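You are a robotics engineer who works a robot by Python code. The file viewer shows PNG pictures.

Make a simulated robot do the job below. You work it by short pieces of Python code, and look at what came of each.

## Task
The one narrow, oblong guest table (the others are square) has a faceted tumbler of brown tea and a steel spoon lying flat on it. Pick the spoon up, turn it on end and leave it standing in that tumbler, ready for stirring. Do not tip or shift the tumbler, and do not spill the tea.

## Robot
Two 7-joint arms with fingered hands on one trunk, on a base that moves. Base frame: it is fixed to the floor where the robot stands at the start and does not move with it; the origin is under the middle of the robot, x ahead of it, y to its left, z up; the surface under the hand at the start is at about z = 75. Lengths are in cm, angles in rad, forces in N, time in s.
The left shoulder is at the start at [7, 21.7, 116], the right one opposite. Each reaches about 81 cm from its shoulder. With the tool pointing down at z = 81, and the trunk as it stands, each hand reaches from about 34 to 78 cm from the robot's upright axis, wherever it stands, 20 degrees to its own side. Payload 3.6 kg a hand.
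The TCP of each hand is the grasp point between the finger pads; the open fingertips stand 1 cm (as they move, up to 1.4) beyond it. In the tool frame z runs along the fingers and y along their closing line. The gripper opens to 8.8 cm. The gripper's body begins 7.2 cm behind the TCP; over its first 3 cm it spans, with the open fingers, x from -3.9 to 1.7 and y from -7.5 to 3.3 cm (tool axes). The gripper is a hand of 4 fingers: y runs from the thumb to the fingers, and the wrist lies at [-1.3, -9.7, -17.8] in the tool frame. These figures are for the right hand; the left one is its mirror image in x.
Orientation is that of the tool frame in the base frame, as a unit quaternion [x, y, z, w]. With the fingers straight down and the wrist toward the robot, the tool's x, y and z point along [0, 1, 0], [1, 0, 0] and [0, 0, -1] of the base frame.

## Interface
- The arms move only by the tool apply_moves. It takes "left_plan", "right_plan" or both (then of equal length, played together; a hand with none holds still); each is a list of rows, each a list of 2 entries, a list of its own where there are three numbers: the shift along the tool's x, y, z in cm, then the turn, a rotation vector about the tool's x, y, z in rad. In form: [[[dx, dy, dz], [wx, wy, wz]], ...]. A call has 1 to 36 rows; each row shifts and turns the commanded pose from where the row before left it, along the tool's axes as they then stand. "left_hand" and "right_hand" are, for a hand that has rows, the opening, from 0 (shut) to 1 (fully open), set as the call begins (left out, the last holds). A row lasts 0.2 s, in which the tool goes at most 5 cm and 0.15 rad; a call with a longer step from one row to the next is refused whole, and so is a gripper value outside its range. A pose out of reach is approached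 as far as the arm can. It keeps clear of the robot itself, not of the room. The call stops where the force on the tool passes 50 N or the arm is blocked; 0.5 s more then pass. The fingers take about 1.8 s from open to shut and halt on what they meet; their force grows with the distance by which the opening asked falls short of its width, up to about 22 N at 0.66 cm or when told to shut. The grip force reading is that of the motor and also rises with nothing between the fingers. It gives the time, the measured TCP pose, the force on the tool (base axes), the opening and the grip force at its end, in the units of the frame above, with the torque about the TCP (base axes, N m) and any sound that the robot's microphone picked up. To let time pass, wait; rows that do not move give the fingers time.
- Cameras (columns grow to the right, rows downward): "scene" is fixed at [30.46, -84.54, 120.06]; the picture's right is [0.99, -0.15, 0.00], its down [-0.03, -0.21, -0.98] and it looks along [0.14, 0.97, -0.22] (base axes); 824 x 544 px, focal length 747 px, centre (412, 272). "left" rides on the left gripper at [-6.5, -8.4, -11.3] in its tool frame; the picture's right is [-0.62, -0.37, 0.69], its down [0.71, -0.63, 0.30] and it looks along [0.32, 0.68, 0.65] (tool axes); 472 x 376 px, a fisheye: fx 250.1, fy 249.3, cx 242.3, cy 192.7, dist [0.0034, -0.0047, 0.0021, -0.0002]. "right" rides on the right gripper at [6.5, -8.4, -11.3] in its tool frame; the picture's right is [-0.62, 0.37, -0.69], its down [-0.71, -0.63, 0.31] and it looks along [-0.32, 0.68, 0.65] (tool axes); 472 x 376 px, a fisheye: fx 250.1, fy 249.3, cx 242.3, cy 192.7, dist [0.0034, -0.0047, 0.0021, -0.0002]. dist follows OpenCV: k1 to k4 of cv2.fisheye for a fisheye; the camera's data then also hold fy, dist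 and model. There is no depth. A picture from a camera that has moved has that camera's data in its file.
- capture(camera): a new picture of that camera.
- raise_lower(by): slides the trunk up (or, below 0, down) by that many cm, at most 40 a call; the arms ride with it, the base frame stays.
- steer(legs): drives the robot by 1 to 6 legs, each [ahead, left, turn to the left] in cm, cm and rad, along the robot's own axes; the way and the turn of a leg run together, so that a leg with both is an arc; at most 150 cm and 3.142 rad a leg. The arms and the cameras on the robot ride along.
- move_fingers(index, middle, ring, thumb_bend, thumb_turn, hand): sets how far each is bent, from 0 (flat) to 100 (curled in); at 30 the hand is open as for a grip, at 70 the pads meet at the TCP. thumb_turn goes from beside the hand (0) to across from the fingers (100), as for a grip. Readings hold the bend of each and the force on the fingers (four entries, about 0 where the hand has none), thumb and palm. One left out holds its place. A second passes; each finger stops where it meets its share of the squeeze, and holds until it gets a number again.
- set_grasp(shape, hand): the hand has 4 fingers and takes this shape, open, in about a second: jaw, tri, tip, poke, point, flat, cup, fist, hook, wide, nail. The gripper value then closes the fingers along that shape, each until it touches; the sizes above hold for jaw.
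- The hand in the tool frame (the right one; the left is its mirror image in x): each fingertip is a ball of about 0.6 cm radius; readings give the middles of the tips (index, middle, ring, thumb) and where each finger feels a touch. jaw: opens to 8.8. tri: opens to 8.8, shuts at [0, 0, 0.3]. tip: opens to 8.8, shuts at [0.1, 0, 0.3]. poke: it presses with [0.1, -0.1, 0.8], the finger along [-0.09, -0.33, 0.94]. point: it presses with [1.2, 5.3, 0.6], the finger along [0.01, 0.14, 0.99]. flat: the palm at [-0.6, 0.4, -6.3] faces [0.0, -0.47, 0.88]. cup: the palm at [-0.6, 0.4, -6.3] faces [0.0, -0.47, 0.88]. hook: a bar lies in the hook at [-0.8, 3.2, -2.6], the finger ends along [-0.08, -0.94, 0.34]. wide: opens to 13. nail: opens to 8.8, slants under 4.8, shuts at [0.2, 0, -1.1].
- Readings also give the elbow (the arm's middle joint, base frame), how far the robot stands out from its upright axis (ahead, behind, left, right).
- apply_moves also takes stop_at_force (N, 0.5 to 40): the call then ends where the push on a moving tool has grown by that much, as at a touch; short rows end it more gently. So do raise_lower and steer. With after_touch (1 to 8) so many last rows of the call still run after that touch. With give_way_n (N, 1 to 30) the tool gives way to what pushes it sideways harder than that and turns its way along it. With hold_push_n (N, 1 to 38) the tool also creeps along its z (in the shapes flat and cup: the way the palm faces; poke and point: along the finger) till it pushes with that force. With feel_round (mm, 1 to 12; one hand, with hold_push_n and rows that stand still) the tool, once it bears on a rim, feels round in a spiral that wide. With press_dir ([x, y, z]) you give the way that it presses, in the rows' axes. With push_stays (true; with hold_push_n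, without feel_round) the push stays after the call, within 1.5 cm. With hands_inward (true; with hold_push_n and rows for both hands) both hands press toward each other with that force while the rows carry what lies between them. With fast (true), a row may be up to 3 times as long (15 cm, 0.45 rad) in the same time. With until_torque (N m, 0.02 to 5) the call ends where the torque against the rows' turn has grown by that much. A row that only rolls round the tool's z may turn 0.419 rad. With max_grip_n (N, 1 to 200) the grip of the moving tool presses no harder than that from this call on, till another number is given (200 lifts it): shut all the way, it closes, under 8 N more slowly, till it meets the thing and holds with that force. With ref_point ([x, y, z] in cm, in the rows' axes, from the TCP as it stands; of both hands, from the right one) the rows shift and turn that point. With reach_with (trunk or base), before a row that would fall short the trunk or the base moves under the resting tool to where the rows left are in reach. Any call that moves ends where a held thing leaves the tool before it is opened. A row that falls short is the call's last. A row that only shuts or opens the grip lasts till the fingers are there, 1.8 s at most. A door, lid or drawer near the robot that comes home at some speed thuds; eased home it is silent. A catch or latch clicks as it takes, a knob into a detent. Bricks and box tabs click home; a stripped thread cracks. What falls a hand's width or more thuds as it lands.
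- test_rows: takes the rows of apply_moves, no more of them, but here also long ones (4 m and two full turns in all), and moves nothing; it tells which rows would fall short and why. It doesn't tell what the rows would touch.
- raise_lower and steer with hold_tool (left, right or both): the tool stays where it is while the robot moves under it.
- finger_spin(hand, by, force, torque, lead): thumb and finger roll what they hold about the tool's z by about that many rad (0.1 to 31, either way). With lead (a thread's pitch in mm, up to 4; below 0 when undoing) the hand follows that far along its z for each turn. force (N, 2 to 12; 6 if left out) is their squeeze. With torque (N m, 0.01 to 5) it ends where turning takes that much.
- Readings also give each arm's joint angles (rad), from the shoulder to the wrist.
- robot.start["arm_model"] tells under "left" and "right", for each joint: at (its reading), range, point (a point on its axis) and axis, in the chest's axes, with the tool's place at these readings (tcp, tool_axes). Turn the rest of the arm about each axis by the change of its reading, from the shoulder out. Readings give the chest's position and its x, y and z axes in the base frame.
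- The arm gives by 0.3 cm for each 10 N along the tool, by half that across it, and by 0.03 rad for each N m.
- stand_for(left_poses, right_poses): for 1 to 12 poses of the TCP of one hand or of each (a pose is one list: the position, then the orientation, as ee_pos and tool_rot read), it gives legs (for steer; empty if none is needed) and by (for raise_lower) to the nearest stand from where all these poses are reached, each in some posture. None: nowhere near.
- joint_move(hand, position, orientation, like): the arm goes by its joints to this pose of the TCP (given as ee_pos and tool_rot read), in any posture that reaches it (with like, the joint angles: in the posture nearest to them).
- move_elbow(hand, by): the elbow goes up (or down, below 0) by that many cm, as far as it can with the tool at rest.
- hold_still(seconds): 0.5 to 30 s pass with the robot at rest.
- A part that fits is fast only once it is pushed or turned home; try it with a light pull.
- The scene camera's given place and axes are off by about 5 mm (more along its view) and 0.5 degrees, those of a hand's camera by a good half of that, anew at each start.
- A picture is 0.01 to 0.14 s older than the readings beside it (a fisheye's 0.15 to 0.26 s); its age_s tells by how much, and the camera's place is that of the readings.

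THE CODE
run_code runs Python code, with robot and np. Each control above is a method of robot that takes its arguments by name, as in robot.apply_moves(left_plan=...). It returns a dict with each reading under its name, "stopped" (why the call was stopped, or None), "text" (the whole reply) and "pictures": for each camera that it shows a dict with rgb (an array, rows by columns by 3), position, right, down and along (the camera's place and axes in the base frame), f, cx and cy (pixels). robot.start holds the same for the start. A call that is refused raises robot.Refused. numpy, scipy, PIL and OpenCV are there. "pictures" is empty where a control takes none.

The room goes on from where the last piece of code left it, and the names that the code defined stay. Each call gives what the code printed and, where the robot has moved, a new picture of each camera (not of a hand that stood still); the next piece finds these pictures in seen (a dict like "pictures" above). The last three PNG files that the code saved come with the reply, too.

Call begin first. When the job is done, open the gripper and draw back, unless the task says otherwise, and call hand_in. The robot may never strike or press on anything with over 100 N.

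Request:
begin()

```text
The code runs in /workdir/runs/start0.
time_s: 0.0
left_ee_pos: [44.65, 37.75, 106.42]
left_tool_rot: [0.707, 0.707, 0.0, 0.0]
left_force: [-0.4, 0.9, -0.4]
left_torque: [0.01, 0.0, -0.01]
left_gripper_width: 8.75
left_grip_force: 0.0
left_shape: jaw
left_bend: [30.0, 30.0, 30.0, 30.0, 97.0]
left_finger forces: [0.1, 0.0, 0.0, 0.0, 0.0, 0.1]
left_fingertips: [[-0.48, 4.95, 0.19], [0.9, 5.01, 0.35], [2.31, 5.05, 0.01], [0.04, -5.01, 0.17]]
left_joint angles: [0.031, 1.131, 0.461, 2.15, 1.166, -1.606, 0.344]
left_elbow: [9.84, 46.91, 105.38]
right_ee_pos: [48.81, -0.24, 111.78]
right_tool_rot: [0.707, 0.707, -0.001, 0.001]
right_force: [-0.5, 0.2, 0.2]
right_torque: [-0.02, 0.05, 0.0]
right_gripper_width: 8.73
right_grip_force: 0.1
right_shape: jaw
right_bend: [30.0, 30.0, 30.0, 30.0, 97.0]
right_finger forces: [0.1, 0.0, 0.1, 0.0, 0.0, 0.0]
right_fingertips: [[0.5, 4.92, 0.19], [-0.84, 4.95, 0.22], [-2.3, 5.05, 0.05], [-0.01, -5.01, 0.11]]
right_joint angles: [1.843, 0.499, -1.443, 1.883, -1.899, 1.618, -1.787]
right_elbow: [31.5, -32.87, 123.06]
trunk travel left (down, up): [-65.0, 29.0]
robot x, y, heading: [-0.23, 0.16, 0.003]
stands out: [55.1, 31.9, 54.6, 38.5]
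chest position: [0.09, 0.08, 116.11]
chest axes: [[1.0, 0.0, 0.0], [0.0, 1.0, 0.0], [0.0, 0.0, 1.0]]
at 0 s; pictures: scene, right, left
```

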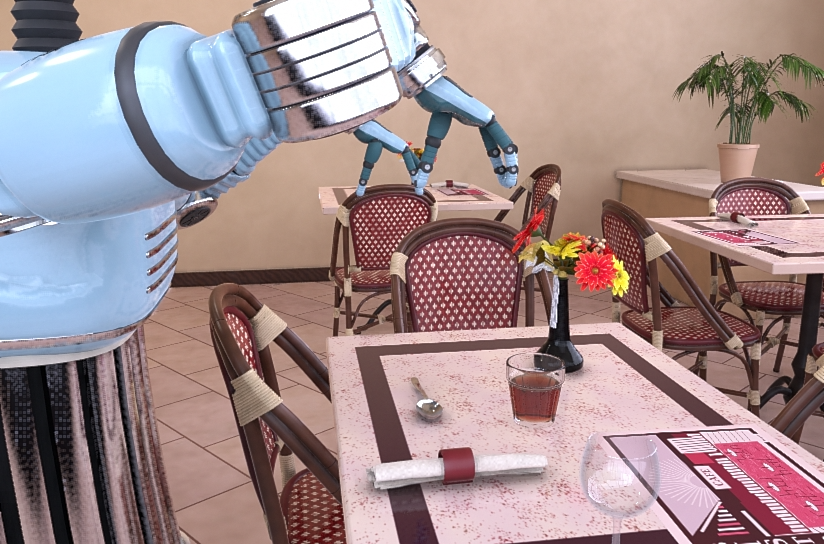

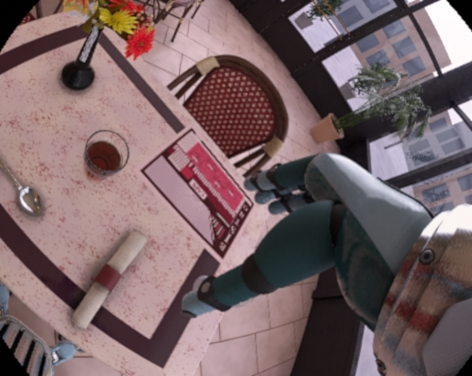

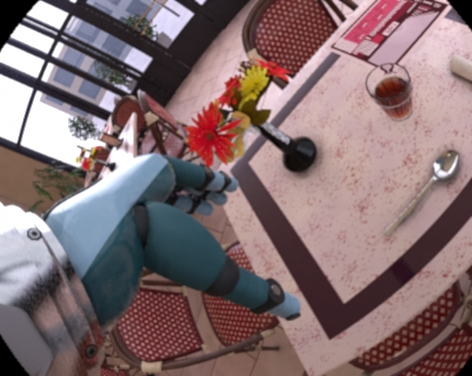

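```python
import numpy as np, cv2, json
from PIL import Image
from scipy.spatial.transform import Rotation as R
st=robot.start
print(st.keys())
for k,v in st['pictures'].items():
    print(k,{a:(b if a!='rgb' else b.shape) for a,b in v.items()})
print(st['arm_model'])
def zoom(pic,box,s,name):
    im=Image.fromarray(pic['rgb']).crop(box)
    im=im.resize((int(im.width*s),int(im.height*s)),Image.BICUBIC)
    im.save(name)
P0=st['pictures']
zoom(P0['scene'],(350,300,680,544),4,'a.png')
zoom(P0['right'],(0,40,236,340),4,'b.png')
zoom(P0['left'],(272,20,472,270),4,'c.png')
```

```text
dict_keys(['stopped', 'text', 'time_s', 'left_ee_pos', 'left_tool_rot', 'left_force', 'left_torque', 'left_gripper_width', 'left_grip_force', 'left_shape', 'left_bend', 'left_finger forces', 'left_fingertips', 'left_joint angles', 'left_elbow', 'right_ee_pos', 'right_tool_rot', 'right_force', 'right_torque', 'right_gripper_width', 'right_grip_force', 'right_shape', 'right_bend', 'right_finger forces', 'right_fingertips', 'right_joint angles', 'right_elbow', 'trunk travel left (down, up)', 'robot x, y, heading', 'stands out', 'chest position', 'chest axes', 'pictures', 'arm_model'])
scene {'position': array([ 30.46, -84.54, 120.06]), 'right': array([ 0.9891, -0.1473,  0.    ]), 'down': array([-0.0318, -0.2137, -0.9764]), 'along': array([ 0.1438,  0.9657, -0.2161]), 'f': 747.3, 'cx': 412.0, 'cy': 272.0, 'age_s': 0.116, 'rgb': (544, 824, 3)}
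right {'position': array([ 40.19,   6.17, 123.19]), 'right': array([ 0.3681, -0.6191,  0.6937]), 'down': array([-0.6312, -0.7142, -0.3024]), 'along': array([ 0.6827, -0.3265, -0.6537]), 'f': 250.1, 'cx': 242.3, 'cy': 192.7, 'fy': 249.3, 'dist': array([ 0.0034, -0.0047,  0.0021, -0.0002]), 'model': 'fisheye', 'age_s': 0.225, 'rgb': (376, 472, 3)}
left {'position': array([ 36.2 ,  31.18, 117.88]), 'right': array([-0.3683, -0.6209, -0.692 ]), 'down': array([-0.6298,  0.7142, -0.3055]), 'along': array([ 0.6839,  0.3233, -0.654 ]), 'f': 250.1, 'cx': 242.3, 'cy': 192.7, 'fy': 249.3, 'dist': array([ 0.0034, -0.0047,  0.0021, -0.0002]), 'model': 'fisheye', 'age_s': 0.224, 'rgb': (376, 472, 3)}
{'left': {'at': [0.03194, 1.13062, 0.46042, 2.15094, 1.16553, -1.605, 0.34435], 'range': [[-1.15192, 2.96706], [-0.40143, 2.56563], [-2.56563, 2.56563], [0.03491, 2.51327], [-2.86234, 2.86234], [-2.00713, 2.00713], [-3.00197, 3.00197]], 'point': [[7.0, 14.92, 0.0], [7.0, 21.72, 0.0], [7.12, 29.24, -3.54], [9.95, 47.35, -10.55], [18.95, 46.37, -4.77], [34.98, 38.96, 8.25], [38.29, 38.96, 3.86]], 'axis': [[0.0, -1.0, 0.0], [0.9995, 0.0, 0.0319], [-0.0136, -0.9046, 0.4259], [0.4699, -0.3818, -0.7959], [-0.7307, 0.3376, -0.5934], [-0.2699, -0.9412, -0.2031], [-0.6017, 0.0002, 0.7987]], 'slides': [False, False, False, False, False, False, False], 'tcp': [44.67, 37.7, -9.53], 'tool_axes': [[0.0002, 1.0, 0.0], [1.0, -0.0002, -0.0001], [-0.0001, 0.0, -1.0]]}, 'right': {'at': [1.84237, 0.49951, -1.44321, 1.88321, -1.89979, 1.61792, -1.78704], 'range': [[-1.15192, 2.96706], [-0.40143, 2.56563], [-2.56563, 2.56563], [0.03491, 2.51327], [-2.86234, 2.86234], [-2.00713, 2.00713], [-3.00197, 3.00197]], 'point': [[7.0, -14.92, 0.0], [7.0, -21.72, 0.0], [14.04, -25.7, 1.96], [31.68, -32.46, 7.25], [35.89,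 -22.93, 9.84], [39.03, -1.51, 13.48], [42.34, -1.52, 9.08]], 'axis': [[0.0, -1.0, 0.0], [0.2682, 0.0, -0.9634], [0.8456, -0.4791, 0.2354], [-0.3247, -0.1117, 0.9392], [0.1432, 0.9757, 0.1656], [-0.7798, 0.2143, -0.5882], [0.602, -0.0011, -0.7985]], 'slides': [False, False, False, False, False, False, False], 'tcp': [48.72, -0.27, -4.31], 'tool_axes': [[0.0004, 1.0, -0.001], [1.0, -0.0004, 0.0002], [0.0002, -0.001, -1.0]]}}
at 0 s; pictures: a.png, b.png, c.png
```

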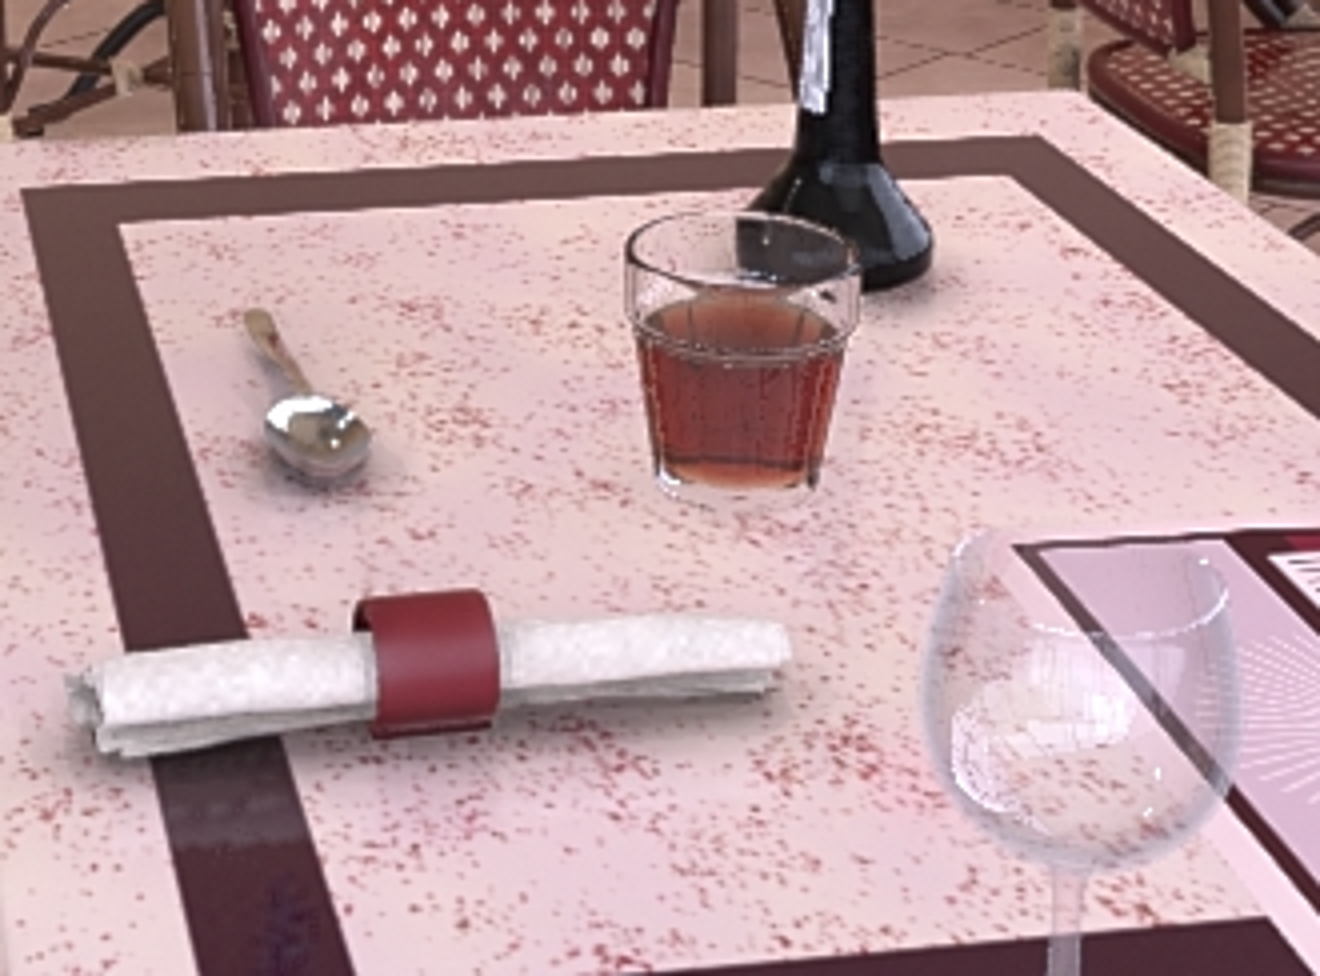

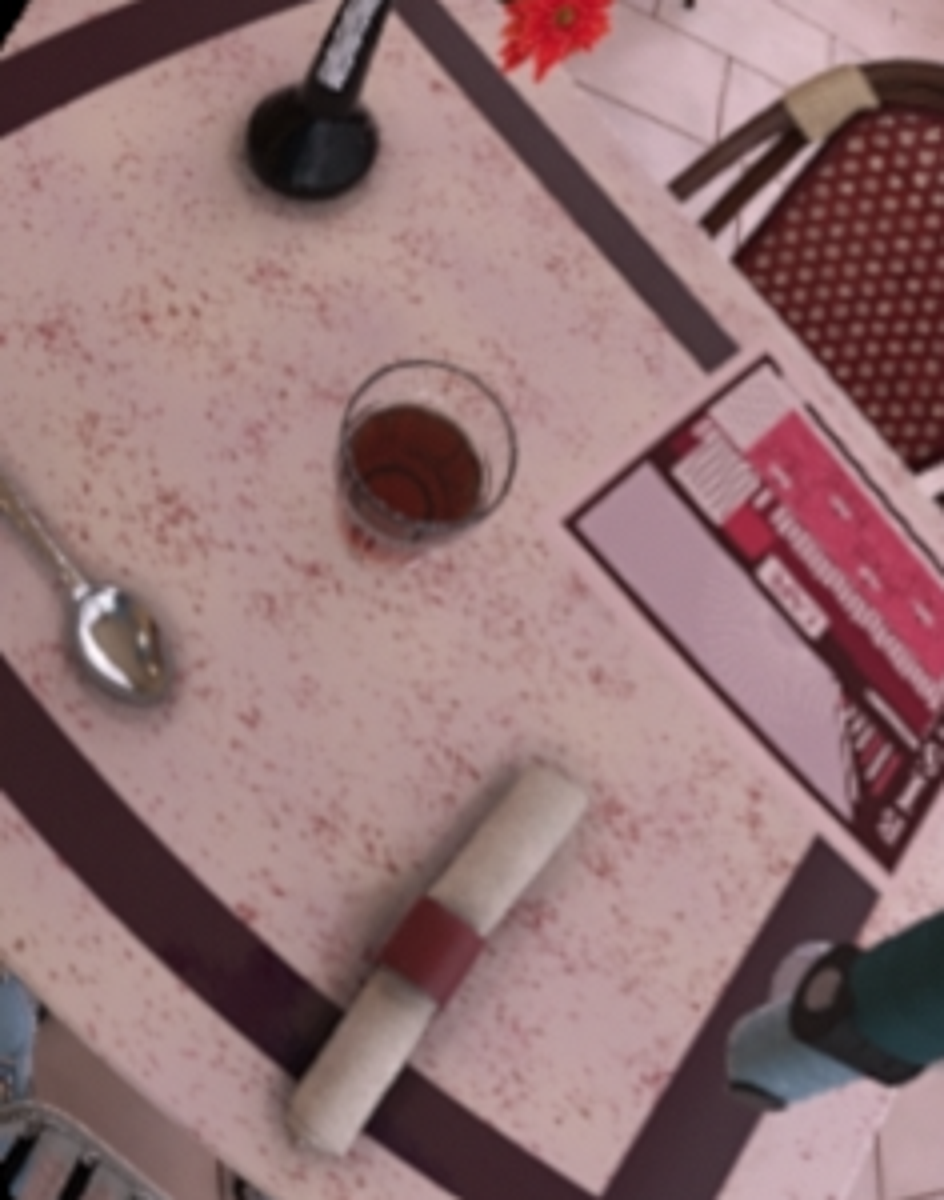

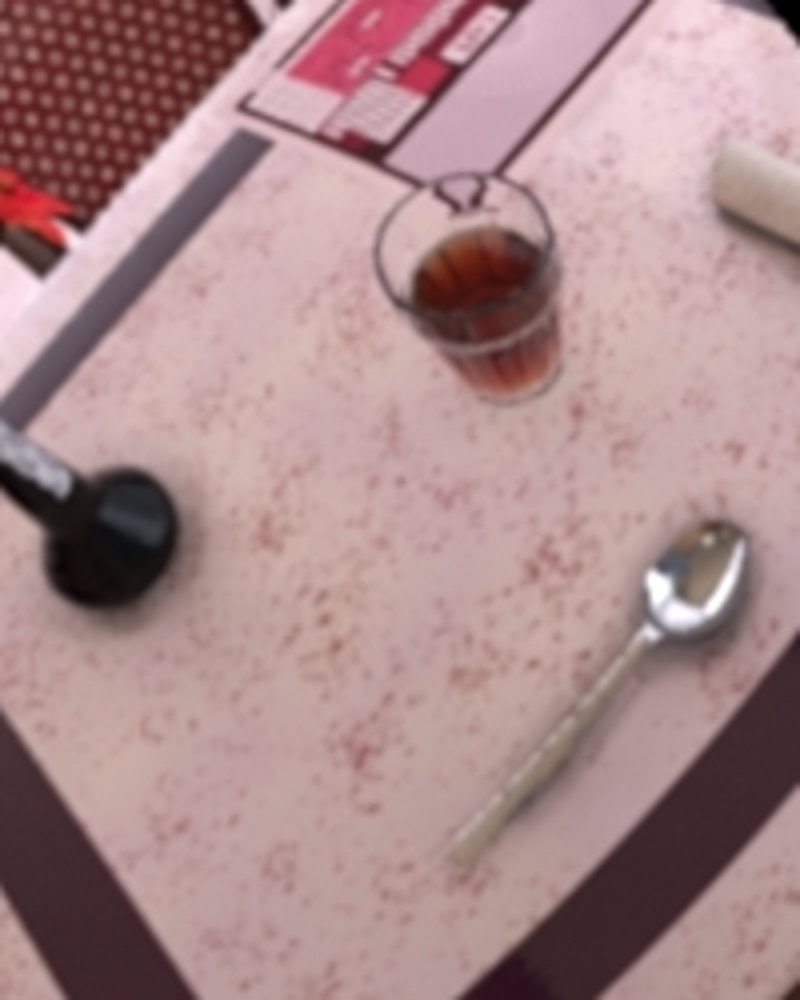

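```python
def ray(pic,u,v):
    if pic.get('model')=='fisheye':
        K=np.array([[pic['f'],0,pic['cx']],[0,pic['fy'],pic['cy']],[0,0,1.]])
        xd=(u-pic['cx'])/pic['f']; yd=(v-pic['cy'])/pic['fy']
        td=np.hypot(xd,yd); k=pic['dist']; t=td
        for _ in range(10):
            t=td/(1+k[0]*t**2+k[1]*t**4+k[2]*t**6+k[3]*t**8)
        s=np.sin(t)/max(td,1e-9)
        d=xd*s*pic['right']+yd*s*pic['down']+np.cos(t)*pic['along']
    else:
        d=(u-pic['cx'])/pic['f']*pic['right']+(v-pic['cy'])/pic['f']*pic['down']+pic['along']
    return np.array(pic['position'],float),d/np.linalg.norm(d)
def proj(pic,p):
    p=np.asarray(p,float)-pic['position']
    x,y,z=p@pic['right'],p@pic['down'],p@pic['along']
    if pic.get('model')=='fisheye':
        r=np.hypot(x,y); t=np.arctan2(r,z); k=pic['dist']
        td=t*(1+k[0]*t**2+k[1]*t**4+k[2]*t**6+k[3]*t**8)
        return np.stack([pic['cx']+pic['f']*td*x/r,pic['cy']+pic['fy']*td*y/r],-1)
    return np.stack([pic['cx']+pic['f']*x/z,pic['cy']+pic['f']*y/z],-1)
def onz(pic,u,v,z):
    o,d=ray(pic,u,v); return o+d*(z-o[2])/d[2]
def tri(obs):
    A=np.zeros((3,3));b=np.zeros(3);rs=[]
    for pic,u,v in obs:
        o,d=ray(pic,u,v);M=np.eye(3)-np.outer(d,d);A+=M;b+=M@o;rs.append((o,M))
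    p=np.linalg.solve(A,b)
    return p.round(2),[round(float(np.linalg.norm(M@(p-o))),2) for o,M in rs]
S,Rr,L=P0['scene'],P0['right'],P0['left']
sc=lambda u,v:(S,350+u/4-.5,300+v/4-.5)
rr=lambda u,v:(Rr,u/4-.5,40+v/4-.5)
ll=lambda u,v:(L,272+u/4-.5,20+v/4-.5)
print('menu corner',tri([sc(1014,546),rr(563,522)]))
print('handle end',tri([sc(254,310),ll(452,865)]))
print('neck',tri([sc(303,395),rr(82,592),ll(652,632)]))
print('bowl tip',tri([sc(330,465),rr(150,698),ll(735,524)]))
print('rim centre',tri([sc(742,250),rr(430,445),ll(465,245)]))
print('vase',tri([sc(835,230),rr(312,142),ll(112,538)]))
print('inner corner',tri([sc(120,225),(L,343.5,303)]))
print('outer corner',tri([sc(21,188),(L,332,339)]))
for n,o in [('tablecorner',(S,327,337)),('tc2',(S,620,323)),('edge',(S,345,543)),('glass base',sc(738,490)),('napkinL',sc(90,740)),('napkinR',sc(780,680))]:
    print(n,onz(*o,75))
print(onz(*ll(452,865),75.5),onz(*ll(735,524),76))
```

```text
menu corner (array([70.62,  6.71, 75.39]), [0.21, 0.21])
handle end (array([48.09, 33.45, 75.47]), [0.11, 0.11])
neck (array([48.04, 20.51, 76.76]), [0.15, 0.26, 0.17])
bowl tip (array([47.84, 14.56, 76.62]), [0.29, 0.63, 0.35])
rim centre (array([62.64, 13.36, 84.19]), [0.27, 0.27, 0.12])
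vase (array([73.55, 34.39, 77.01]), [0.58, 0.48, 0.25])
inner corner (array([43.77, 46.24, 75.15]), [0.1, 0.1])
outer corner (array([39.5 , 51.51, 75.43]), [0.19, 0.19])
tablecorner [34.73073979 59.73883479 75.        ]
tc2 [96.90708794 60.50700188 75.        ]
edge [ 33.90475305 -13.30369908  75.        ]
glass base [63.14270502 13.73581948 75.        ]
napkinL [37.92654324 -1.23495862 75.        ]
napkinR [59.99343809 -0.61524159 75.        ]
[47.97104639 33.45607832 75.5       ] [48.38490979 14.26331882 76.        ]
at 0 s; pictures: none, as the robot has not moved
```

```python
Rdown=R.from_matrix(np.array([[0,1,0],[1,0,0],[0,0,-1]]).T)
def pose(p,rot): return list(map(float,p))+list(map(float,rot.as_quat()))
pick=pose([48,28,76],Rdown)
Rpl=R.from_rotvec([np.radians(65),0,0])*Rdown
Rpv=R.from_rotvec([np.radians(88),0,0])*Rdown
place=pose([62.6,18,89],Rpl); above=pose([62.6,13.4,103],Rpv)
for ps in ([pick],[place],[above],[pick,place,above]):
    r=robot.stand_for(right_poses=ps); print(r['text'])
for n,o,z in [('chair top',(S,225,285),85),('chair top2',(S,215,330),85),('wine rim',(S,621,440),93)]:
    print(n,onz(*o,z))
print(tri([(S,621,480),(Rr,203,283)]))
print('flower',tri([(S,597,271),(Rr,140,40)]),tri([(S,530,230),(L,212,135)]))
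# top-down mosaics
def topdown(pic,xr,yr,z,res=0.1):
    xs=np.arange(xr[1],xr[0],-res); ys=np.arange(yr[1],yr[0],-res)
    X,Y=np.meshgrid(xs,ys,indexing='ij')
    uv=proj(pic,np.stack([X,Y,np.full_like(X,z)],-1)).astype(np.float32)
    return cv2.remap(pic['rgb'],uv[...,0],uv[...,1],cv2.INTER_CUBIC)
Image.fromarray(np.hstack([topdown(p,(10,110),(-45,75),75.2,0.2) for p in (L,Rr)])).save('a.png')
```

```text
legs: [[0.0, 7.5, 0.0], [0.0, 0.0, 0.524]]
by: 0.0
legs: [[7.5, 0.0, 0.0]]
by: -10.0
legs: [[7.5, 0.0, 0.0]]
by: 0.0
legs: [[0.0, 7.5, 0.0], [0.0, 0.0, 0.524]]
by: 0.0
chair top [14.77755527 65.70277631 85.        ]
chair top2 [16.11673682 34.12936709 85.        ]
wine rim [ 56.13298837 -30.09357347  93.        ]
(array([ 60.21, -17.96,  81.74]), [2.04, 2.04])
flower (array([76.41, 25.57, 94.52]), [0.14, 0.14]) (array([69.81, 40.01, 98.97]), [0.05, 0.05])
at 0 s; pictures: scene, a.png
```

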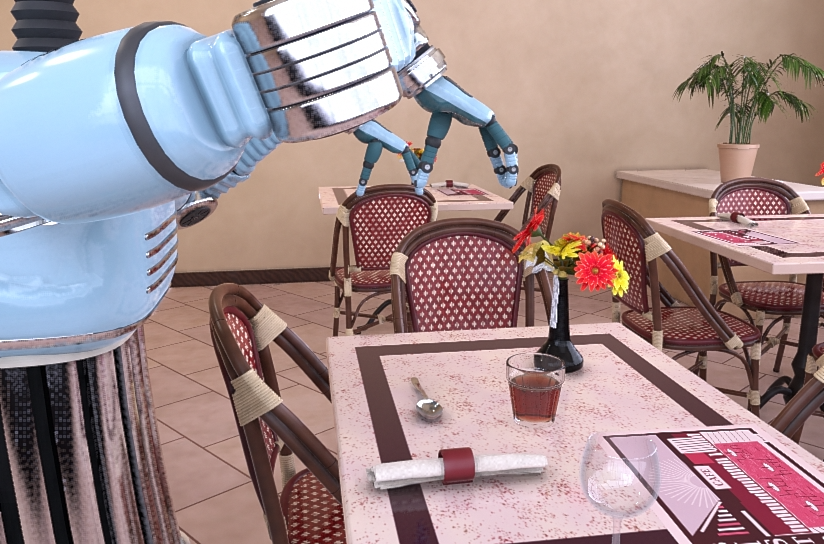

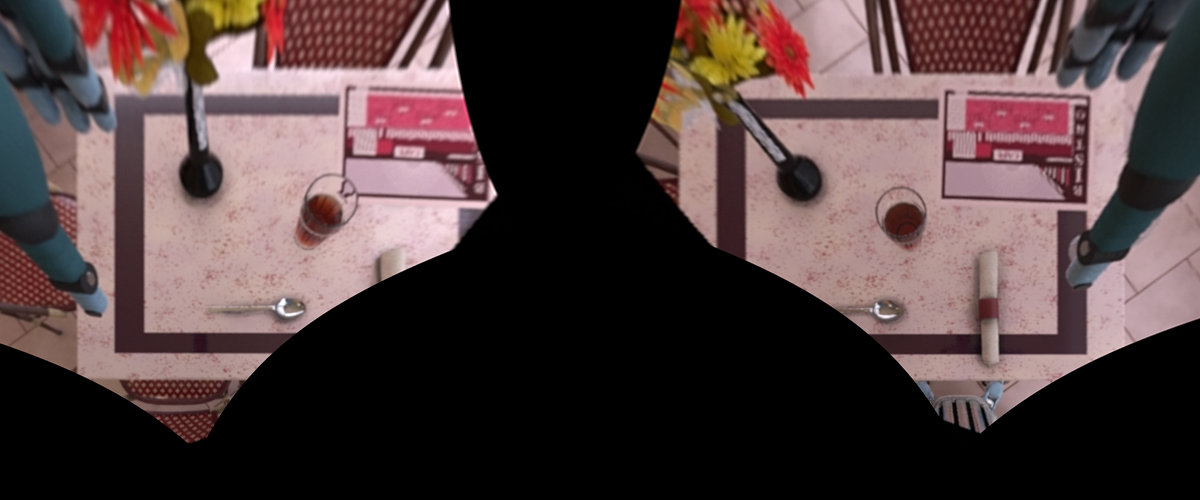

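```python
last=dict(st)
def upd(r):
    global last
    for k,v in r.items():
        if k not in('pictures',): last[k]=v
    return r
def cur(h): return np.array(last[h+'_ee_pos'],float),R.from_quat(last[h+'_tool_rot'])
def rows_between(p0,R0,p1,R1,ds=2.5,da=0.1,n=None):
    p0=np.array(p0,float);p1=np.array(p1,float)
    rv=(R0.inv()*R1).as_rotvec()
    if n is None: n=max(1,int(np.ceil(np.linalg.norm(p1-p0)/ds)),int(np.ceil(np.linalg.norm(rv)/da)))
    rows=[];Rk=R0
    for i in range(n):
        rows.append([Rk.inv().apply((p1-p0)/n).tolist(),(rv/n).tolist()])
        Rk=Rk*R.from_rotvec(rv/n)
    return rows
def path(h,wps,**k):
    p,Rk=cur(h);rows=[]
    for q,Rq in wps:
        if Rq is None: Rq=Rk
        rows+=rows_between(p,Rk,q,Rq,**k);p,Rk=np.array(q,float),Rq
    return rows
def test(h,wps,**k):
    r=robot.test_rows(**{h+'_plan':path(h,wps,**k)});print(r['text']);return r
def show(r,h):
    print('stopped',r['stopped'],'t',r.get('time_s'))
    for k in ('ee_pos','tool_rot','force','torque','gripper_width','grip_force','finger forces','fingertips','joint angles','elbow'):
        print(' ',k,r.get(h+'_'+k))
def go(h,wps,ds=2.5,da=0.1,quiet=False,**k):
    rows=path(h,wps,ds=ds,da=da)
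    for i in range(0,len(rows),36):
        r=upd(robot.apply_moves(**{h+'_plan':rows[i:i+36]},**k))
        if r['stopped']: break
    if not quiet: show(r,h)
    return r
def Rz(a): return R.from_rotvec([0,0,a])
def Rx(a): return R.from_rotvec([a,0,0])
def Ry(a): return R.from_rotvec([0,a,0])
for th in (0.4,0.524,0.65,0.8):
    ps=[pose(Rz(-th).apply(p[:3]),Rz(-th)*R.from_quat(p[3:])) for p in (pick,place,above)]
    print(th,[robot.stand_for(right_poses=q)['text'] for q in ([ps[0]],[ps[1]],[ps[2]],ps)])
test('left',[([36,38,112],Ry(0.6)*Rz(-0.9)*Rdown)])
test('left',[([36,38,108],Ry(0.7)*Rdown)])
test('left',[([30,38,108],Rz(-1.4)*Ry(0.3)*Rdown)])
```

```text
0.4 ['legs: [[7.5, 0.0, 0.0]]\nby: -10.0', 'legs: []\nby: 0.0', 'legs: []\nby: 0.0', 'legs: [[7.5, 0.0, 0.0]]\nby: -10.0']
0.524 ['legs: [[7.5, 0.0, 0.0]]\nby: 0.0', 'legs: []\nby: 0.0', 'legs: []\nby: 0.0', 'legs: [[7.5, 0.0, 0.0]]\nby: 0.0']
0.65 ['legs: []\nby: -10.0', 'legs: []\nby: 0.0', 'legs: []\nby: 0.0', 'legs: []\nby: -10.0']
0.8 ['legs: []\nby: 0.0', 'legs: []\nby: 0.0', 'legs: []\nby: 0.0', 'legs: []\nby: 0.0']
every row is in reach
left fingertips at the last pose, as now bent (base frame): [[38.1, 33.8, 110.4], [39.0, 34.6, 109.6], [40.1, 35.5, 109.3], [33.4, 41.9, 113.7]]
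every row is in reach
left fingertips at the last pose, as now bent (base frame): [[39.6, 37.5, 104.8], [39.6, 38.9, 104.6], [39.8, 40.3, 104.8], [32.1, 38.0, 111.2]]
every row is in reach
left fingertips at the last pose, as now bent (base frame): [[30.3, 33.3, 106.4], [31.7, 33.5, 106.3], [33.1, 33.7, 106.6], [29.2, 42.7, 109.4]]
at 0 s; pictures: scene
```

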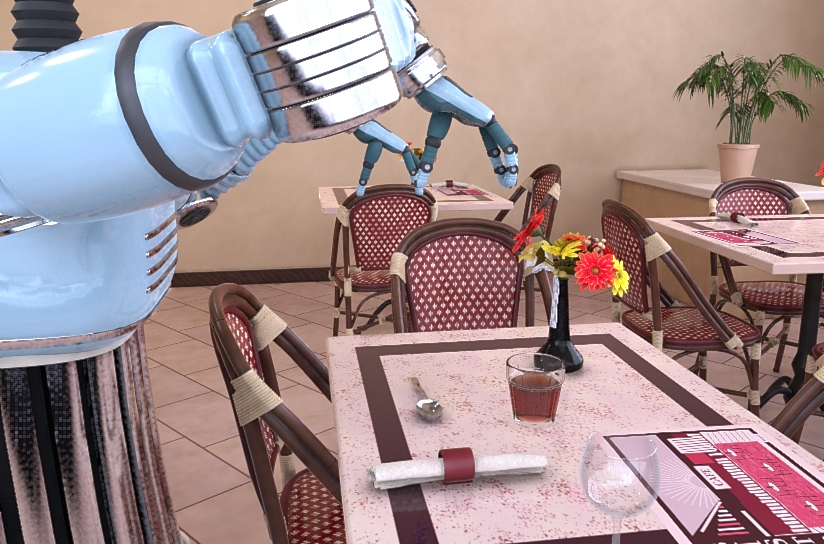

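```python
r=go('left',[([36,38,112],Ry(0.6)*Rz(-0.9)*Rdown)])
c=robot.capture(camera='left')['pictures']['left']
zoom(c,(0,0,472,376),2.5,'a.png'); print(c['position'],c['along'])
```

```text
stopped None t 2.9
  ee_pos [35.99, 37.91, 112.21]
  tool_rot [0.902, 0.315, -0.279, -0.098]
  force [1.3, 0.6, 0.4]
  torque [-0.01, -0.01, 0.02]
  gripper_width 8.75
  grip_force 0.0
  finger forces [0.0, 0.0, 0.0, 0.1, 0.0, 0.0]
  fingertips [[-0.48, 4.95, 0.19], [0.9, 5.01, 0.35], [2.31, 5.05, 0.01], [0.04, -5.01, 0.17]]
  joint angles [-0.037, 1.845, 0.22, 1.663, 2.382, -1.772, -0.504]
  elbow [10.15, 48.4, 124.44]
[ 33.95  40.46 127.4 ] [ 0.1906 -0.3306 -0.9244]
at 3 s; pictures: scene, left, a.png
```

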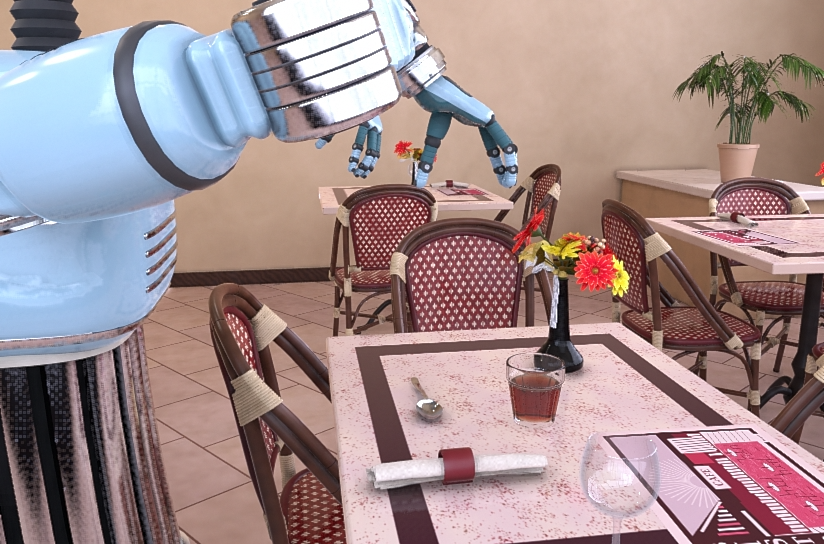

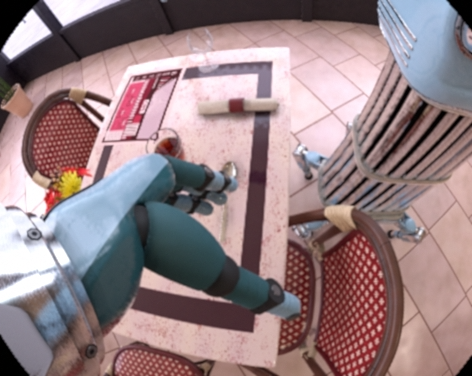

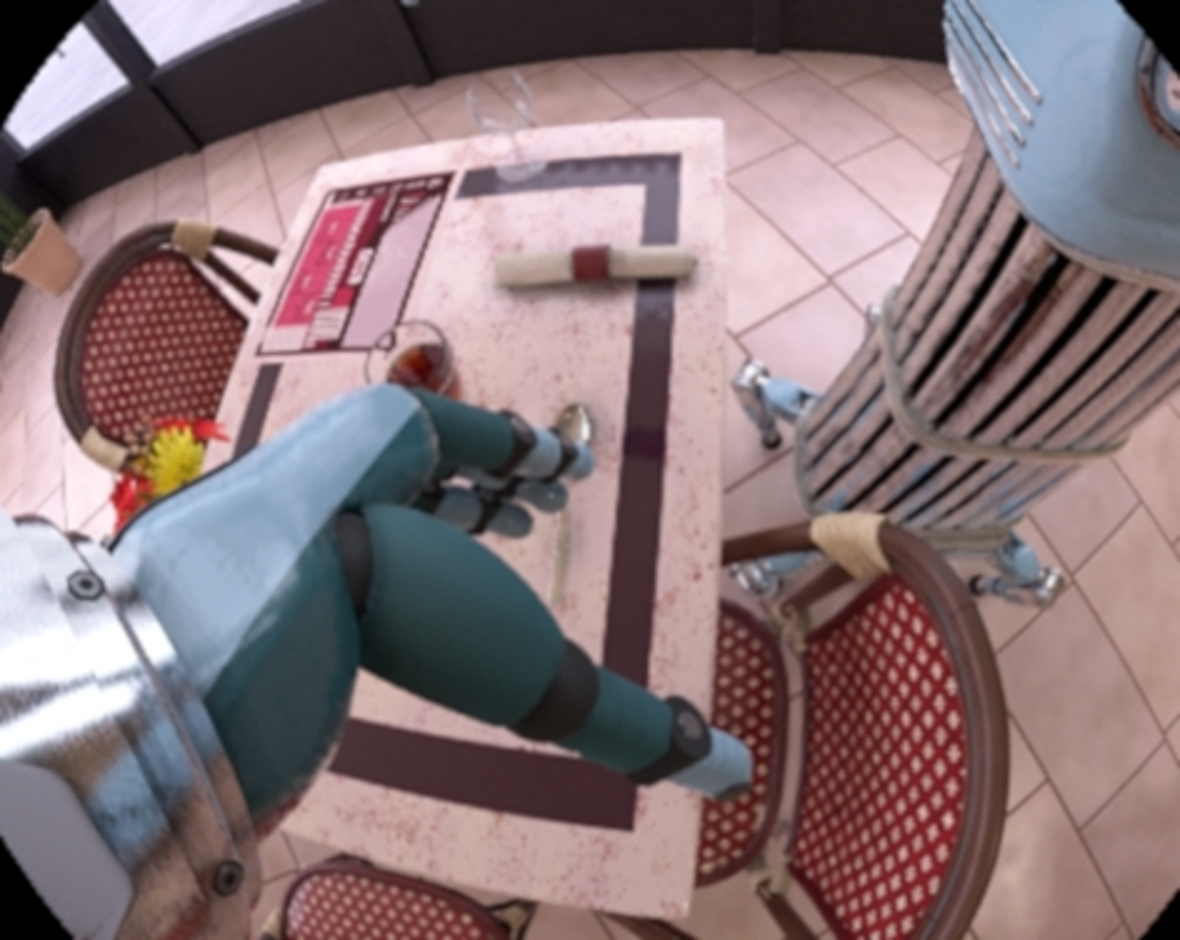

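```python
c1=c
for n,(u,v) in dict(l1=(748,375),l2=(742,577),l3=(1052,585),w1=(772,440),w3=(978,585)).items():
    for z in (5,12,20):
        p=onz(c1,u/2.5,v/2.5,z); print(n,z,p.round(1),np.hypot(*p[:2]).round(1),np.degrees(np.arctan2(p[1],p[0])).round())
print('wrap',tri([(c1,848/2.5,543/2.5),(S,257,398)]))
for z in (45,):
  for u,v in [(790,620),(770,880),(722,605),(700,880)]: print(onz(c1,u/2.5,v/2.5,z))
print(onz(c1,1000/2.5,740/2.5,86))
print('wine',tri([(c1,520/2.5,170/2.5),(Rr,203,283)]),onz(c1,520/2.5,170/2.5,75.3))
zoom(c1,(270,110,472,376),4.5,'a.png')
test('left',[([8,52,112],Rz(-1.5)*Ry(0.25)*Rdown)])
test('left',[([20,45,112],Ry(0.5)*Rz(-1.2)*Rdown)])
```

```text
l1 5 [ 29.5 -29.8   5. ] 41.9 -45.0
l1 12 [ 29.8 -25.8  12. ] 39.4 -41.0
l1 20 [ 30.  -21.2  20. ] 36.8 -35.0
l2 5 [29.9 15.7  5. ] 33.8 28.0
l2 12 [30.1 17.1 12. ] 34.7 30.0
l2 20 [30.4 18.8 20. ] 35.7 32.0
l3 5 [-38.5  16.4   5. ] 41.8 157.0
l3 12 [-34.3  17.8  12. ] 38.7 153.0
l3 20 [-29.6  19.3  20. ] 35.4 147.0
w1 5 [ 24.3 -14.    5. ] 28.1 -30.0
w1 12 [ 24.9 -10.9  12. ] 27.1 -24.0
w1 20 [25.5 -7.4 20. ] 26.5 -16.0
w3 5 [-20.   16.3   5. ] 25.8 141.0
w3 12 [-16.9  17.7  12. ] 24.5 134.0
w3 20 [-13.4  19.3  20. ] 23.5 125.0
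wrap (array([22.96, 26.79, 75.87]), [0.24, 0.24])
[24.5747171  29.35617638 45.        ]
[24.41238871 64.15073617 45.        ]
[33.68855205 27.71209985 45.        ]
[33.39213891 64.66423651 45.        ]
[13.90967023 43.06916369 86.        ]
wine (array([ 60.51, -20.76,  75.22]), [0.3, 0.3]) [ 60.14223355 -20.57696734  75.3       ]
left hand would fall short: row 13 (row 13: joint 2, 6 at its end (1 is at the shoulder); short by 2.5 cm and 0.07 rad; another posture of the arm reaches the last pose; with reach_with the robot looks for a place from which the rows are in reach)
left fingertips at the last pose, as now bent (base frame): [[7.9, 47.3, 110.4], [9.3, 47.3, 110.3], [10.7, 47.4, 110.6], [7.7, 56.9, 113.0]]
every row is in reach
left fingertips at the last pose, as now bent (base frame): [[21.1, 40.3, 111.0], [22.2, 40.7, 110.3], [23.5, 41.2, 109.9], [18.4, 49.7, 112.6]]
at 3 s; pictures: scene, a.png
```

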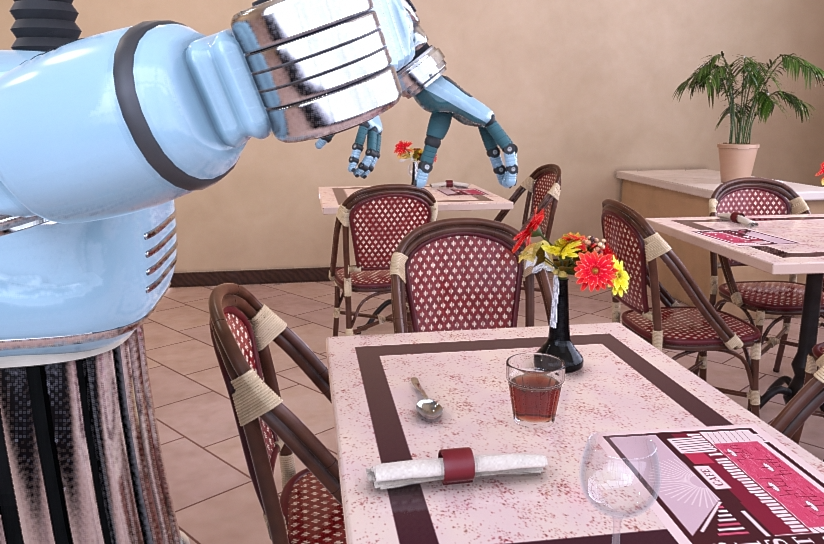

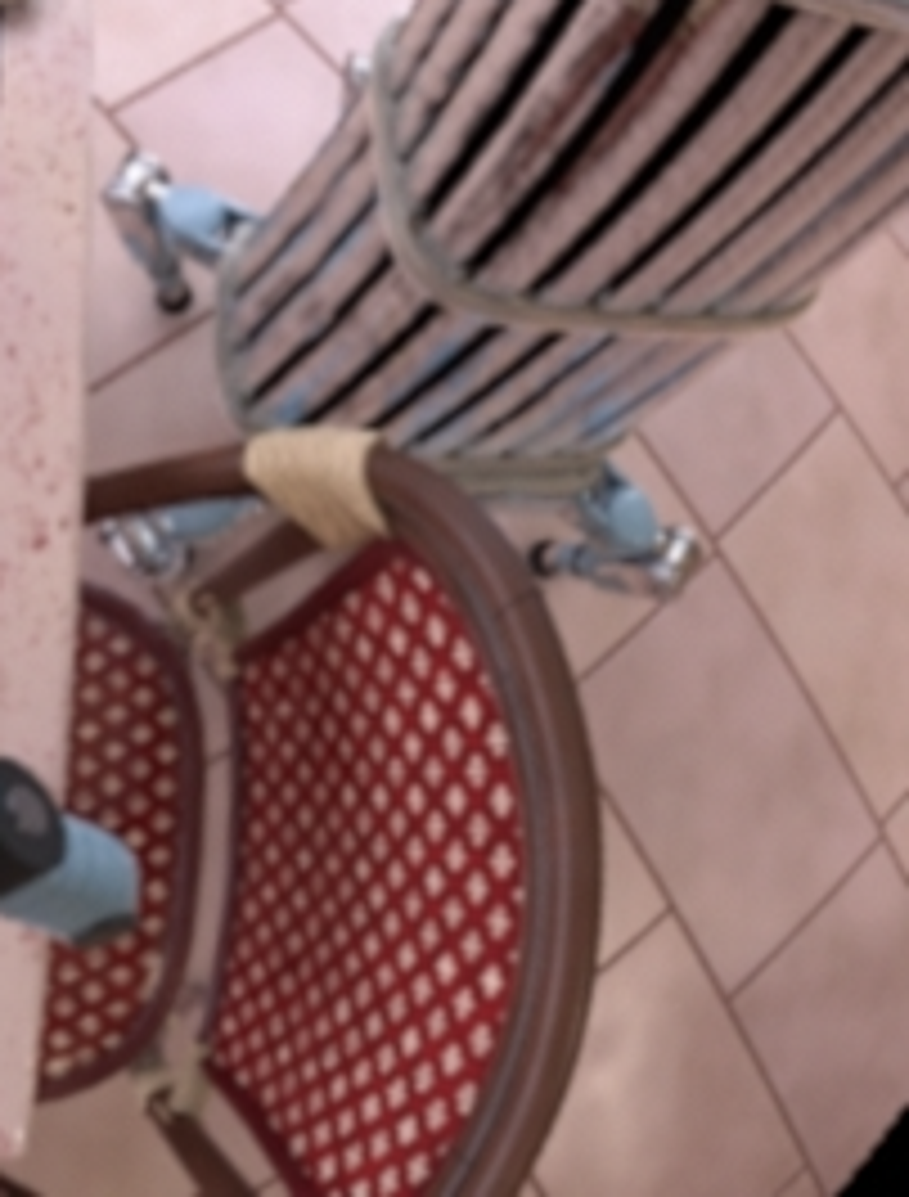

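```python
for yaw in (0,-0.4,-0.8,-1.2,-1.57):
    Ra=Rz(yaw)*Rx(np.radians(85))*Rdown; Rb=Rz(yaw)*Rx(np.radians(62))*Rdown
    off=Rz(yaw).apply([0,4.5,0])
    print('--- yaw',yaw)
    test('left',[([48,28,100],Rdown),([48,28,76],Rdown),([48,28,98],Rdown),([54,18,103],Ra),([62.6,13.4,103],Ra),([62.6,13.4,92],Ra),(np.array([62.6,13.4,88.5])+off,Rb)],ds=12,da=0.4)
```

```text
--- yaw 0
left hand would fall short: row 10, 11, 12, 13, 14, 15 (row 10: joint 1, 2 at its end (1 is at the shoulder); short by 1.2 cm and 0.122 rad; another posture of the arm reaches the last pose; with reach_with the robot looks for a place from which the rows are in reach)
left fingertips at the last pose, as now bent (base frame): [[67.5, 17.8, 87.8], [67.6, 18.6, 89.0], [67.6, 19.0, 90.4], [57.6, 18.0, 88.3]]
--- yaw -0.4
left hand would fall short: row 11, 12, 13, 14, 15 (row 11: joint 1, 2 at its end (1 is at the shoulder); short by 2.1 cm and 0.244 rad; another posture of the arm reaches the last pose; with reach_with the robot looks for a place from which the rows are in reach)
left fingertips at the last pose, as now bent (base frame): [[68.9, 15.6, 87.8], [69.2, 16.2, 89.0], [69.4, 16.6, 90.4], [59.8, 19.6, 88.3]]
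--- yaw -0.8
left hand would fall short: row 13, 14, 15, 16 (row 13: joint 1, 2 at its end (1 is at the shoulder); short by 3.6 cm and 0.0 rad; another posture of the arm reaches the last pose; with reach_with the robot looks for a place from which the rows are in reach)
left fingertips at the last pose, as now bent (base frame): [[69.2, 13.0, 87.9], [69.8, 13.4, 89.0], [70.1, 13.7, 90.4], [62.4, 20.2, 88.3]]
--- yaw -1.2
left hand would fall short: row 14, 15, 16 (row 14: joint 1, 2 at its end (1 is at the shoulder); short by 5.7 cm and 0.0 rad; another posture of the arm reaches the last pose; with reach_with the robot looks for a place from which the rows are in reach)
left fingertips at the last pose, as now bent (base frame): [[68.5, 10.4, 87.9], [69.2, 10.6, 89.0], [69.6, 10.7, 90.4], [65.1, 19.7, 88.3]]
--- yaw -1.57
left hand would fall short: row 15, 16, 17 (row 15: joint 1, 2 at its end (1 is at the shoulder); short by 2.6 cm and 0.0 rad; another posture of the arm reaches the last pose; with reach_with the robot looks for a place from which the rows are in reach)
left fingertips at the last pose, as now bent (base frame): [[67.0, 8.5, 87.9], [67.8, 8.4, 89.1], [68.2, 8.4, 90.4], [67.2, 18.4, 88.3]]
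at 3 s; pictures: scene
```

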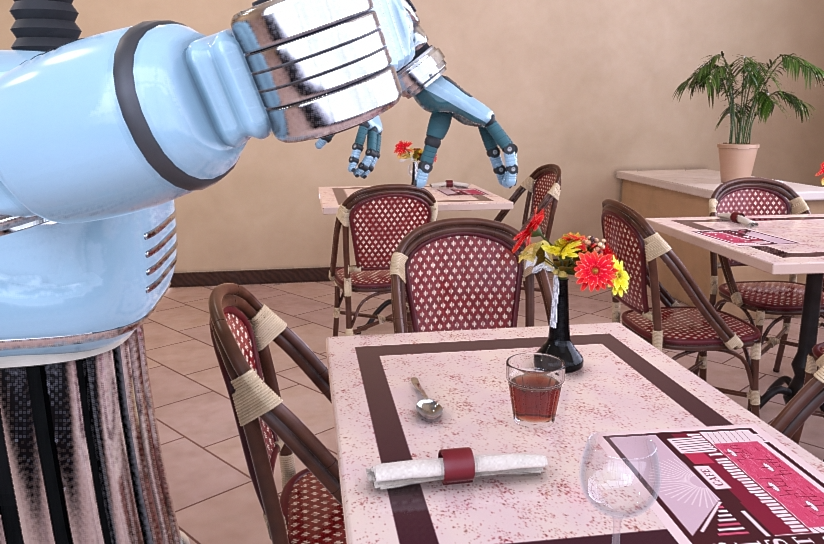

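```python
from scipy.optimize import least_squares
AM=st['arm_model']
def fk(h,q,chest=None,full=False):
    m=AM[h]; chest=np.array(last['chest position']) if chest is None else np.array(chest)
    Rm=np.eye(3);t=np.zeros(3);pts=[]
    for i in range(7):
        a=np.array(m['axis'][i]);a=a/np.linalg.norm(a);p=np.array(m['point'][i])
        pts.append(Rm@p+t+chest)
        Ri=R.from_rotvec(a*(q[i]-m['at'][i])).as_matrix()
        t=Rm@(p-Ri@p)+t;Rm=Rm@Ri
    P=Rm@np.array(m['tcp'])+t+chest; Ro=R.from_matrix(Rm@np.array(m['tool_axes']).T)
    return (P,Ro,pts) if full else (P,Ro)
print(fk('left',last['left_joint angles'])[0],fk('left',last['left_joint angles'])[1].as_quat(),cur('left')[0])
def ik(h,p,Ro,q0,chest=None,w=0.02):
    rg=np.array(AM[h]['range']);lo,hi=rg[:,0]+0.03,rg[:,1]-0.03
    q0=np.clip(q0,lo+1e-3,hi-1e-3)
    def f(q):
        P,Rq=fk(h,q,chest);return np.r_[P-p,30*(Rq.inv()*Ro).as_rotvec(),w*(q-q0)]
    s=least_squares(f,q0,bounds=(lo,hi),max_nfev=60)
    return s.x,np.linalg.norm(s.fun[:6])
rng=np.random.default_rng(0)
def sols(h,p,Ro,n=14,chest=None):
    rg=np.array(AM[h]['range']);out=[]
    for i in range(n):
        q0=rng.uniform(rg[:,0],rg[:,1]); q0[:4]=[rng.uniform(0,1.2),rng.uniform(0,1.3),rng.uniform(-1,1.5),1.5]
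        q,e=ik(h,np.array(p,float),Ro,q0,chest)
        if e<0.1: out.append(q)
    out.sort(key=lambda q:(np.sign(q[5]),fk(h,q,chest,True)[2][3][2]))
    for q in out: print('  ',q.round(2),fk(h,q,chest,True)[2][3].round(0))
    return out
np.set_printoptions(suppress=True,linewidth=160)
print('pick');sols('left',[48,28,76],Rdown)
for yaw in (-0.6,-1.2,-1.57):
    Rb=Rz(yaw)*Rx(np.radians(62))*Rdown;off=Rz(yaw).apply([0,4.5,0])
    print('place',yaw);sols('left',np.array([62.6,13.4,88.5])+off,Rb)
```

```text
[ 36.08035832  37.93243804 112.1837044 ] [ 0.90151334  0.31529016 -0.27958455 -0.09847992] [ 35.99  37.91 112.21]
pick
   [-0.11  0.07  0.18  1.93  0.19 -1.19 -0.16] [ 7. 24. 88.]
   [ 0.04 -0.37  0.47  1.93 -0.01 -1.23 -0.59] [11. 13. 90.]
   [ 0.03  0.99 -0.47  1.93  0.46 -0.92  0.72] [ 10.  44. 100.]
   [ 0.18  1.1  -0.67  1.93  0.48 -0.86  0.86] [ 12.  46. 103.]
   [ 0.19  1.1  -0.68  1.93  0.48 -0.86  0.86] [ 12.  46. 103.]
   [ 0.2   1.11 -0.69  1.93  0.48 -0.86  0.87] [ 12.  46. 103.]
   [ 0.36  1.18 -0.89  1.93  0.48 -0.82  0.97] [ 13.  46. 105.]
   [ 0.53  1.22 -1.09  1.93  0.48 -0.79  1.05] [ 14.  47. 106.]
   [-0.05  0.87 -0.33  1.93 -2.7   0.96 -2.55] [ 9. 42. 97.]
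   [ 0.97  1.25 -1.59  1.93 -2.67  0.73 -1.92] [ 16.  47. 110.]
place -0.6
   [ 0.41  0.16 -0.49  1.56 -0.54 -1.   -0.34] [20. 25. 92.]
   [ 0.46  0.24 -0.59  1.56 -0.49 -1.04 -0.26] [21. 27. 93.]
   [ 0.5   0.3  -0.66  1.56 -0.44 -1.07 -0.19] [22. 28. 94.]
   [ 0.54  0.34 -0.73  1.56 -0.41 -1.09 -0.14] [23. 29. 94.]
   [ 0.58  0.38 -0.79  1.56 -0.38 -1.11 -0.09] [23. 30. 95.]
   [ 0.3  -0.15 -0.21  1.56  2.45  0.84  2.51] [18. 17. 91.]
   [ 0.29 -0.2  -0.16  1.56  2.43  0.81  2.46] [17. 16. 91.]
   [ 0.27 -0.36 -0.02  1.56  2.37  0.72  2.31] [17. 12. 92.]
   [ 0.27 -0.37 -0.01  1.56  2.37  0.71  2.3 ] [17. 12. 92.]
   [ 1.68  0.43 -2.27  1.56 -2.83  1.14 -2.27] [ 33.  31. 117.]
place -1.2
   [ 0.3   0.01 -0.1   1.6   0.36 -0.75 -1.59] [18. 22. 90.]
   [ 0.33  0.21 -0.27  1.6   0.37 -0.68 -1.34] [19. 27. 91.]
   [ 0.33  0.21 -0.28  1.6   0.37 -0.68 -1.33] [19. 27. 91.]
   [ 0.31 -0.34  0.2   1.6   0.3  -0.84 -1.99] [18. 13. 92.]
   [ 0.62  0.64 -0.83  1.6   0.25 -0.54 -0.59] [22. 37. 98.]
   [ 0.74  0.71 -1.01  1.6   0.2  -0.52 -0.4 ] [ 23.  38. 101.]
   [ 0.88  0.77 -1.2   1.6   0.13 -0.5  -0.2 ] [ 25.  39. 103.]
   [ 0.94  0.78 -1.28  1.6   0.1  -0.49 -0.11] [ 25.  39. 104.]
   [ 0.3   0.04 -0.13  1.6  -2.78  0.73  1.59] [18. 23. 90.]
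   [ 0.31 -0.3   0.17  1.6  -2.83  0.84  1.19] [18. 14. 92.]
place -1.57
   [ 0.39  0.03  0.01  1.47  0.86 -0.97 -2.13] [20. 23. 92.]
   [ 0.39  0.05 -0.01  1.47  0.87 -0.96 -2.12] [20. 23. 92.]
   [ 0.46  0.39 -0.37  1.47  1.1  -0.71 -1.89] [21. 31. 94.]
   [ 0.46  0.4  -0.38  1.47  1.11 -0.7  -1.88] [21. 32. 94.]
   [ 0.59  0.6  -0.67  1.47  1.25 -0.52 -1.75] [22. 36. 98.]
   [ 0.43  0.33 -0.3   1.47 -2.08  0.76  1.21] [21. 30. 93.]
   [ 0.56  0.57 -0.61  1.47 -1.92  0.55  1.37] [22. 35. 97.]
   [ 0.57  0.57 -0.62  1.47 -1.91  0.54  1.37] [22. 35. 97.]
   [ 0.64  0.64 -0.75  1.47 -1.86  0.47  1.42] [23. 37. 99.]
   [ 0.64  0.65 -0.76  1.47 -1.85  0.46  1.42] [23. 37. 99.]
   [ 0.7   0.69 -0.86  1.47 -1.82  0.41  1.46] [ 23.  38. 100.]
at 3 s; pictures: none, as the robot has not moved
```

```python
r=go('left',[([44.65,37.75,106.4],Rdown),([46,31,98],Rdown)])
r=upd(robot.set_grasp(shape='nail',hand='left'));print(r['text'])
```

```text
stopped None t 6.4
  ee_pos [46.33, 30.82, 97.84]
  tool_rot [0.707, 0.707, 0.0, 0.0]
  force [-0.7, 0.6, 0.2]
  torque [-0.01, 0.03, -0.01]
  gripper_width 8.75
  grip_force 0.0
  finger forces [0.0, 0.0, 0.0, 0.0, 0.0, 0.1]
  fingertips [[-0.48, 4.95, 0.19], [0.9, 5.01, 0.35], [2.31, 5.05, 0.01], [0.04, -5.01, 0.17]]
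  joint angles [0.169, 1.696, -0.225, 2.253, 1.171, -0.965, 0.826]
  elbow [9.32, 49.08, 119.38]
time_s: 7.3
left_ee_pos: [46.19, 30.82, 97.86]
left_tool_rot: [0.708, 0.707, 0.0, 0.0]
left_force: [0.5, 0.1, 0.8]
left_torque: [-0.01, 0.02, -0.02]
left_gripper_width: 8.7
left_grip_force: 0.0
left_shape: nail
left_bend: [30.0, 92.0, 93.0, 33.0, 97.0]
left_finger forces: [0.0, 0.1, 0.0, 0.0, 0.0, 0.0]
left_fingertips: [[-0.08, 4.87, 0.18], [0.7, -0.33, -3.83], [2.08, -0.56, -4.35], [0.04, -5.01, 0.17]]
left_joint angles: [0.171, 1.698, -0.227, 2.255, 1.173, -0.963, 0.826]
left_elbow: [9.32, 49.08, 119.38]
right_ee_pos: [48.81, -0.26, 111.78]
right_tool_rot: [0.707, 0.707, -0.001, 0.001]
right_force: [-0.7, 0.5, 0.4]
right_torque: [0.01, -0.02, -0.02]
right_gripper_width: 8.73
right_grip_force: 0.0
right_shape: jaw
right_bend: [30.0, 30.0, 30.0, 30.0, 97.0]
right_finger forces: [0.0, 0.0, 0.1, 0.1, 0.0, 0.0]
right_fingertips: [[0.5, 4.92, 0.19], [-0.84, 4.95, 0.22], [-2.3, 5.05, 0.05], [-0.01, -5.01, 0.11]]
right_joint angles: [1.841, 0.499, -1.443, 1.885, -1.901, 1.616, -1.785]
right_elbow: [31.5, -32.87, 123.06]
trunk travel left (down, up): [-65.0, 29.0]
robot x, y, heading: [-0.23, 0.16, 0.003]
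stands out: [55.1, 31.9, 56.3, 38.6]
chest position: [-0.01, -0.0, 116.11]
chest axes: [[1.0, 0.0, 0.0001], [0.0, 1.0, 0.0001], [-0.0001, -0.0001, 1.0]]
at 7 s; pictures: scene, left
```

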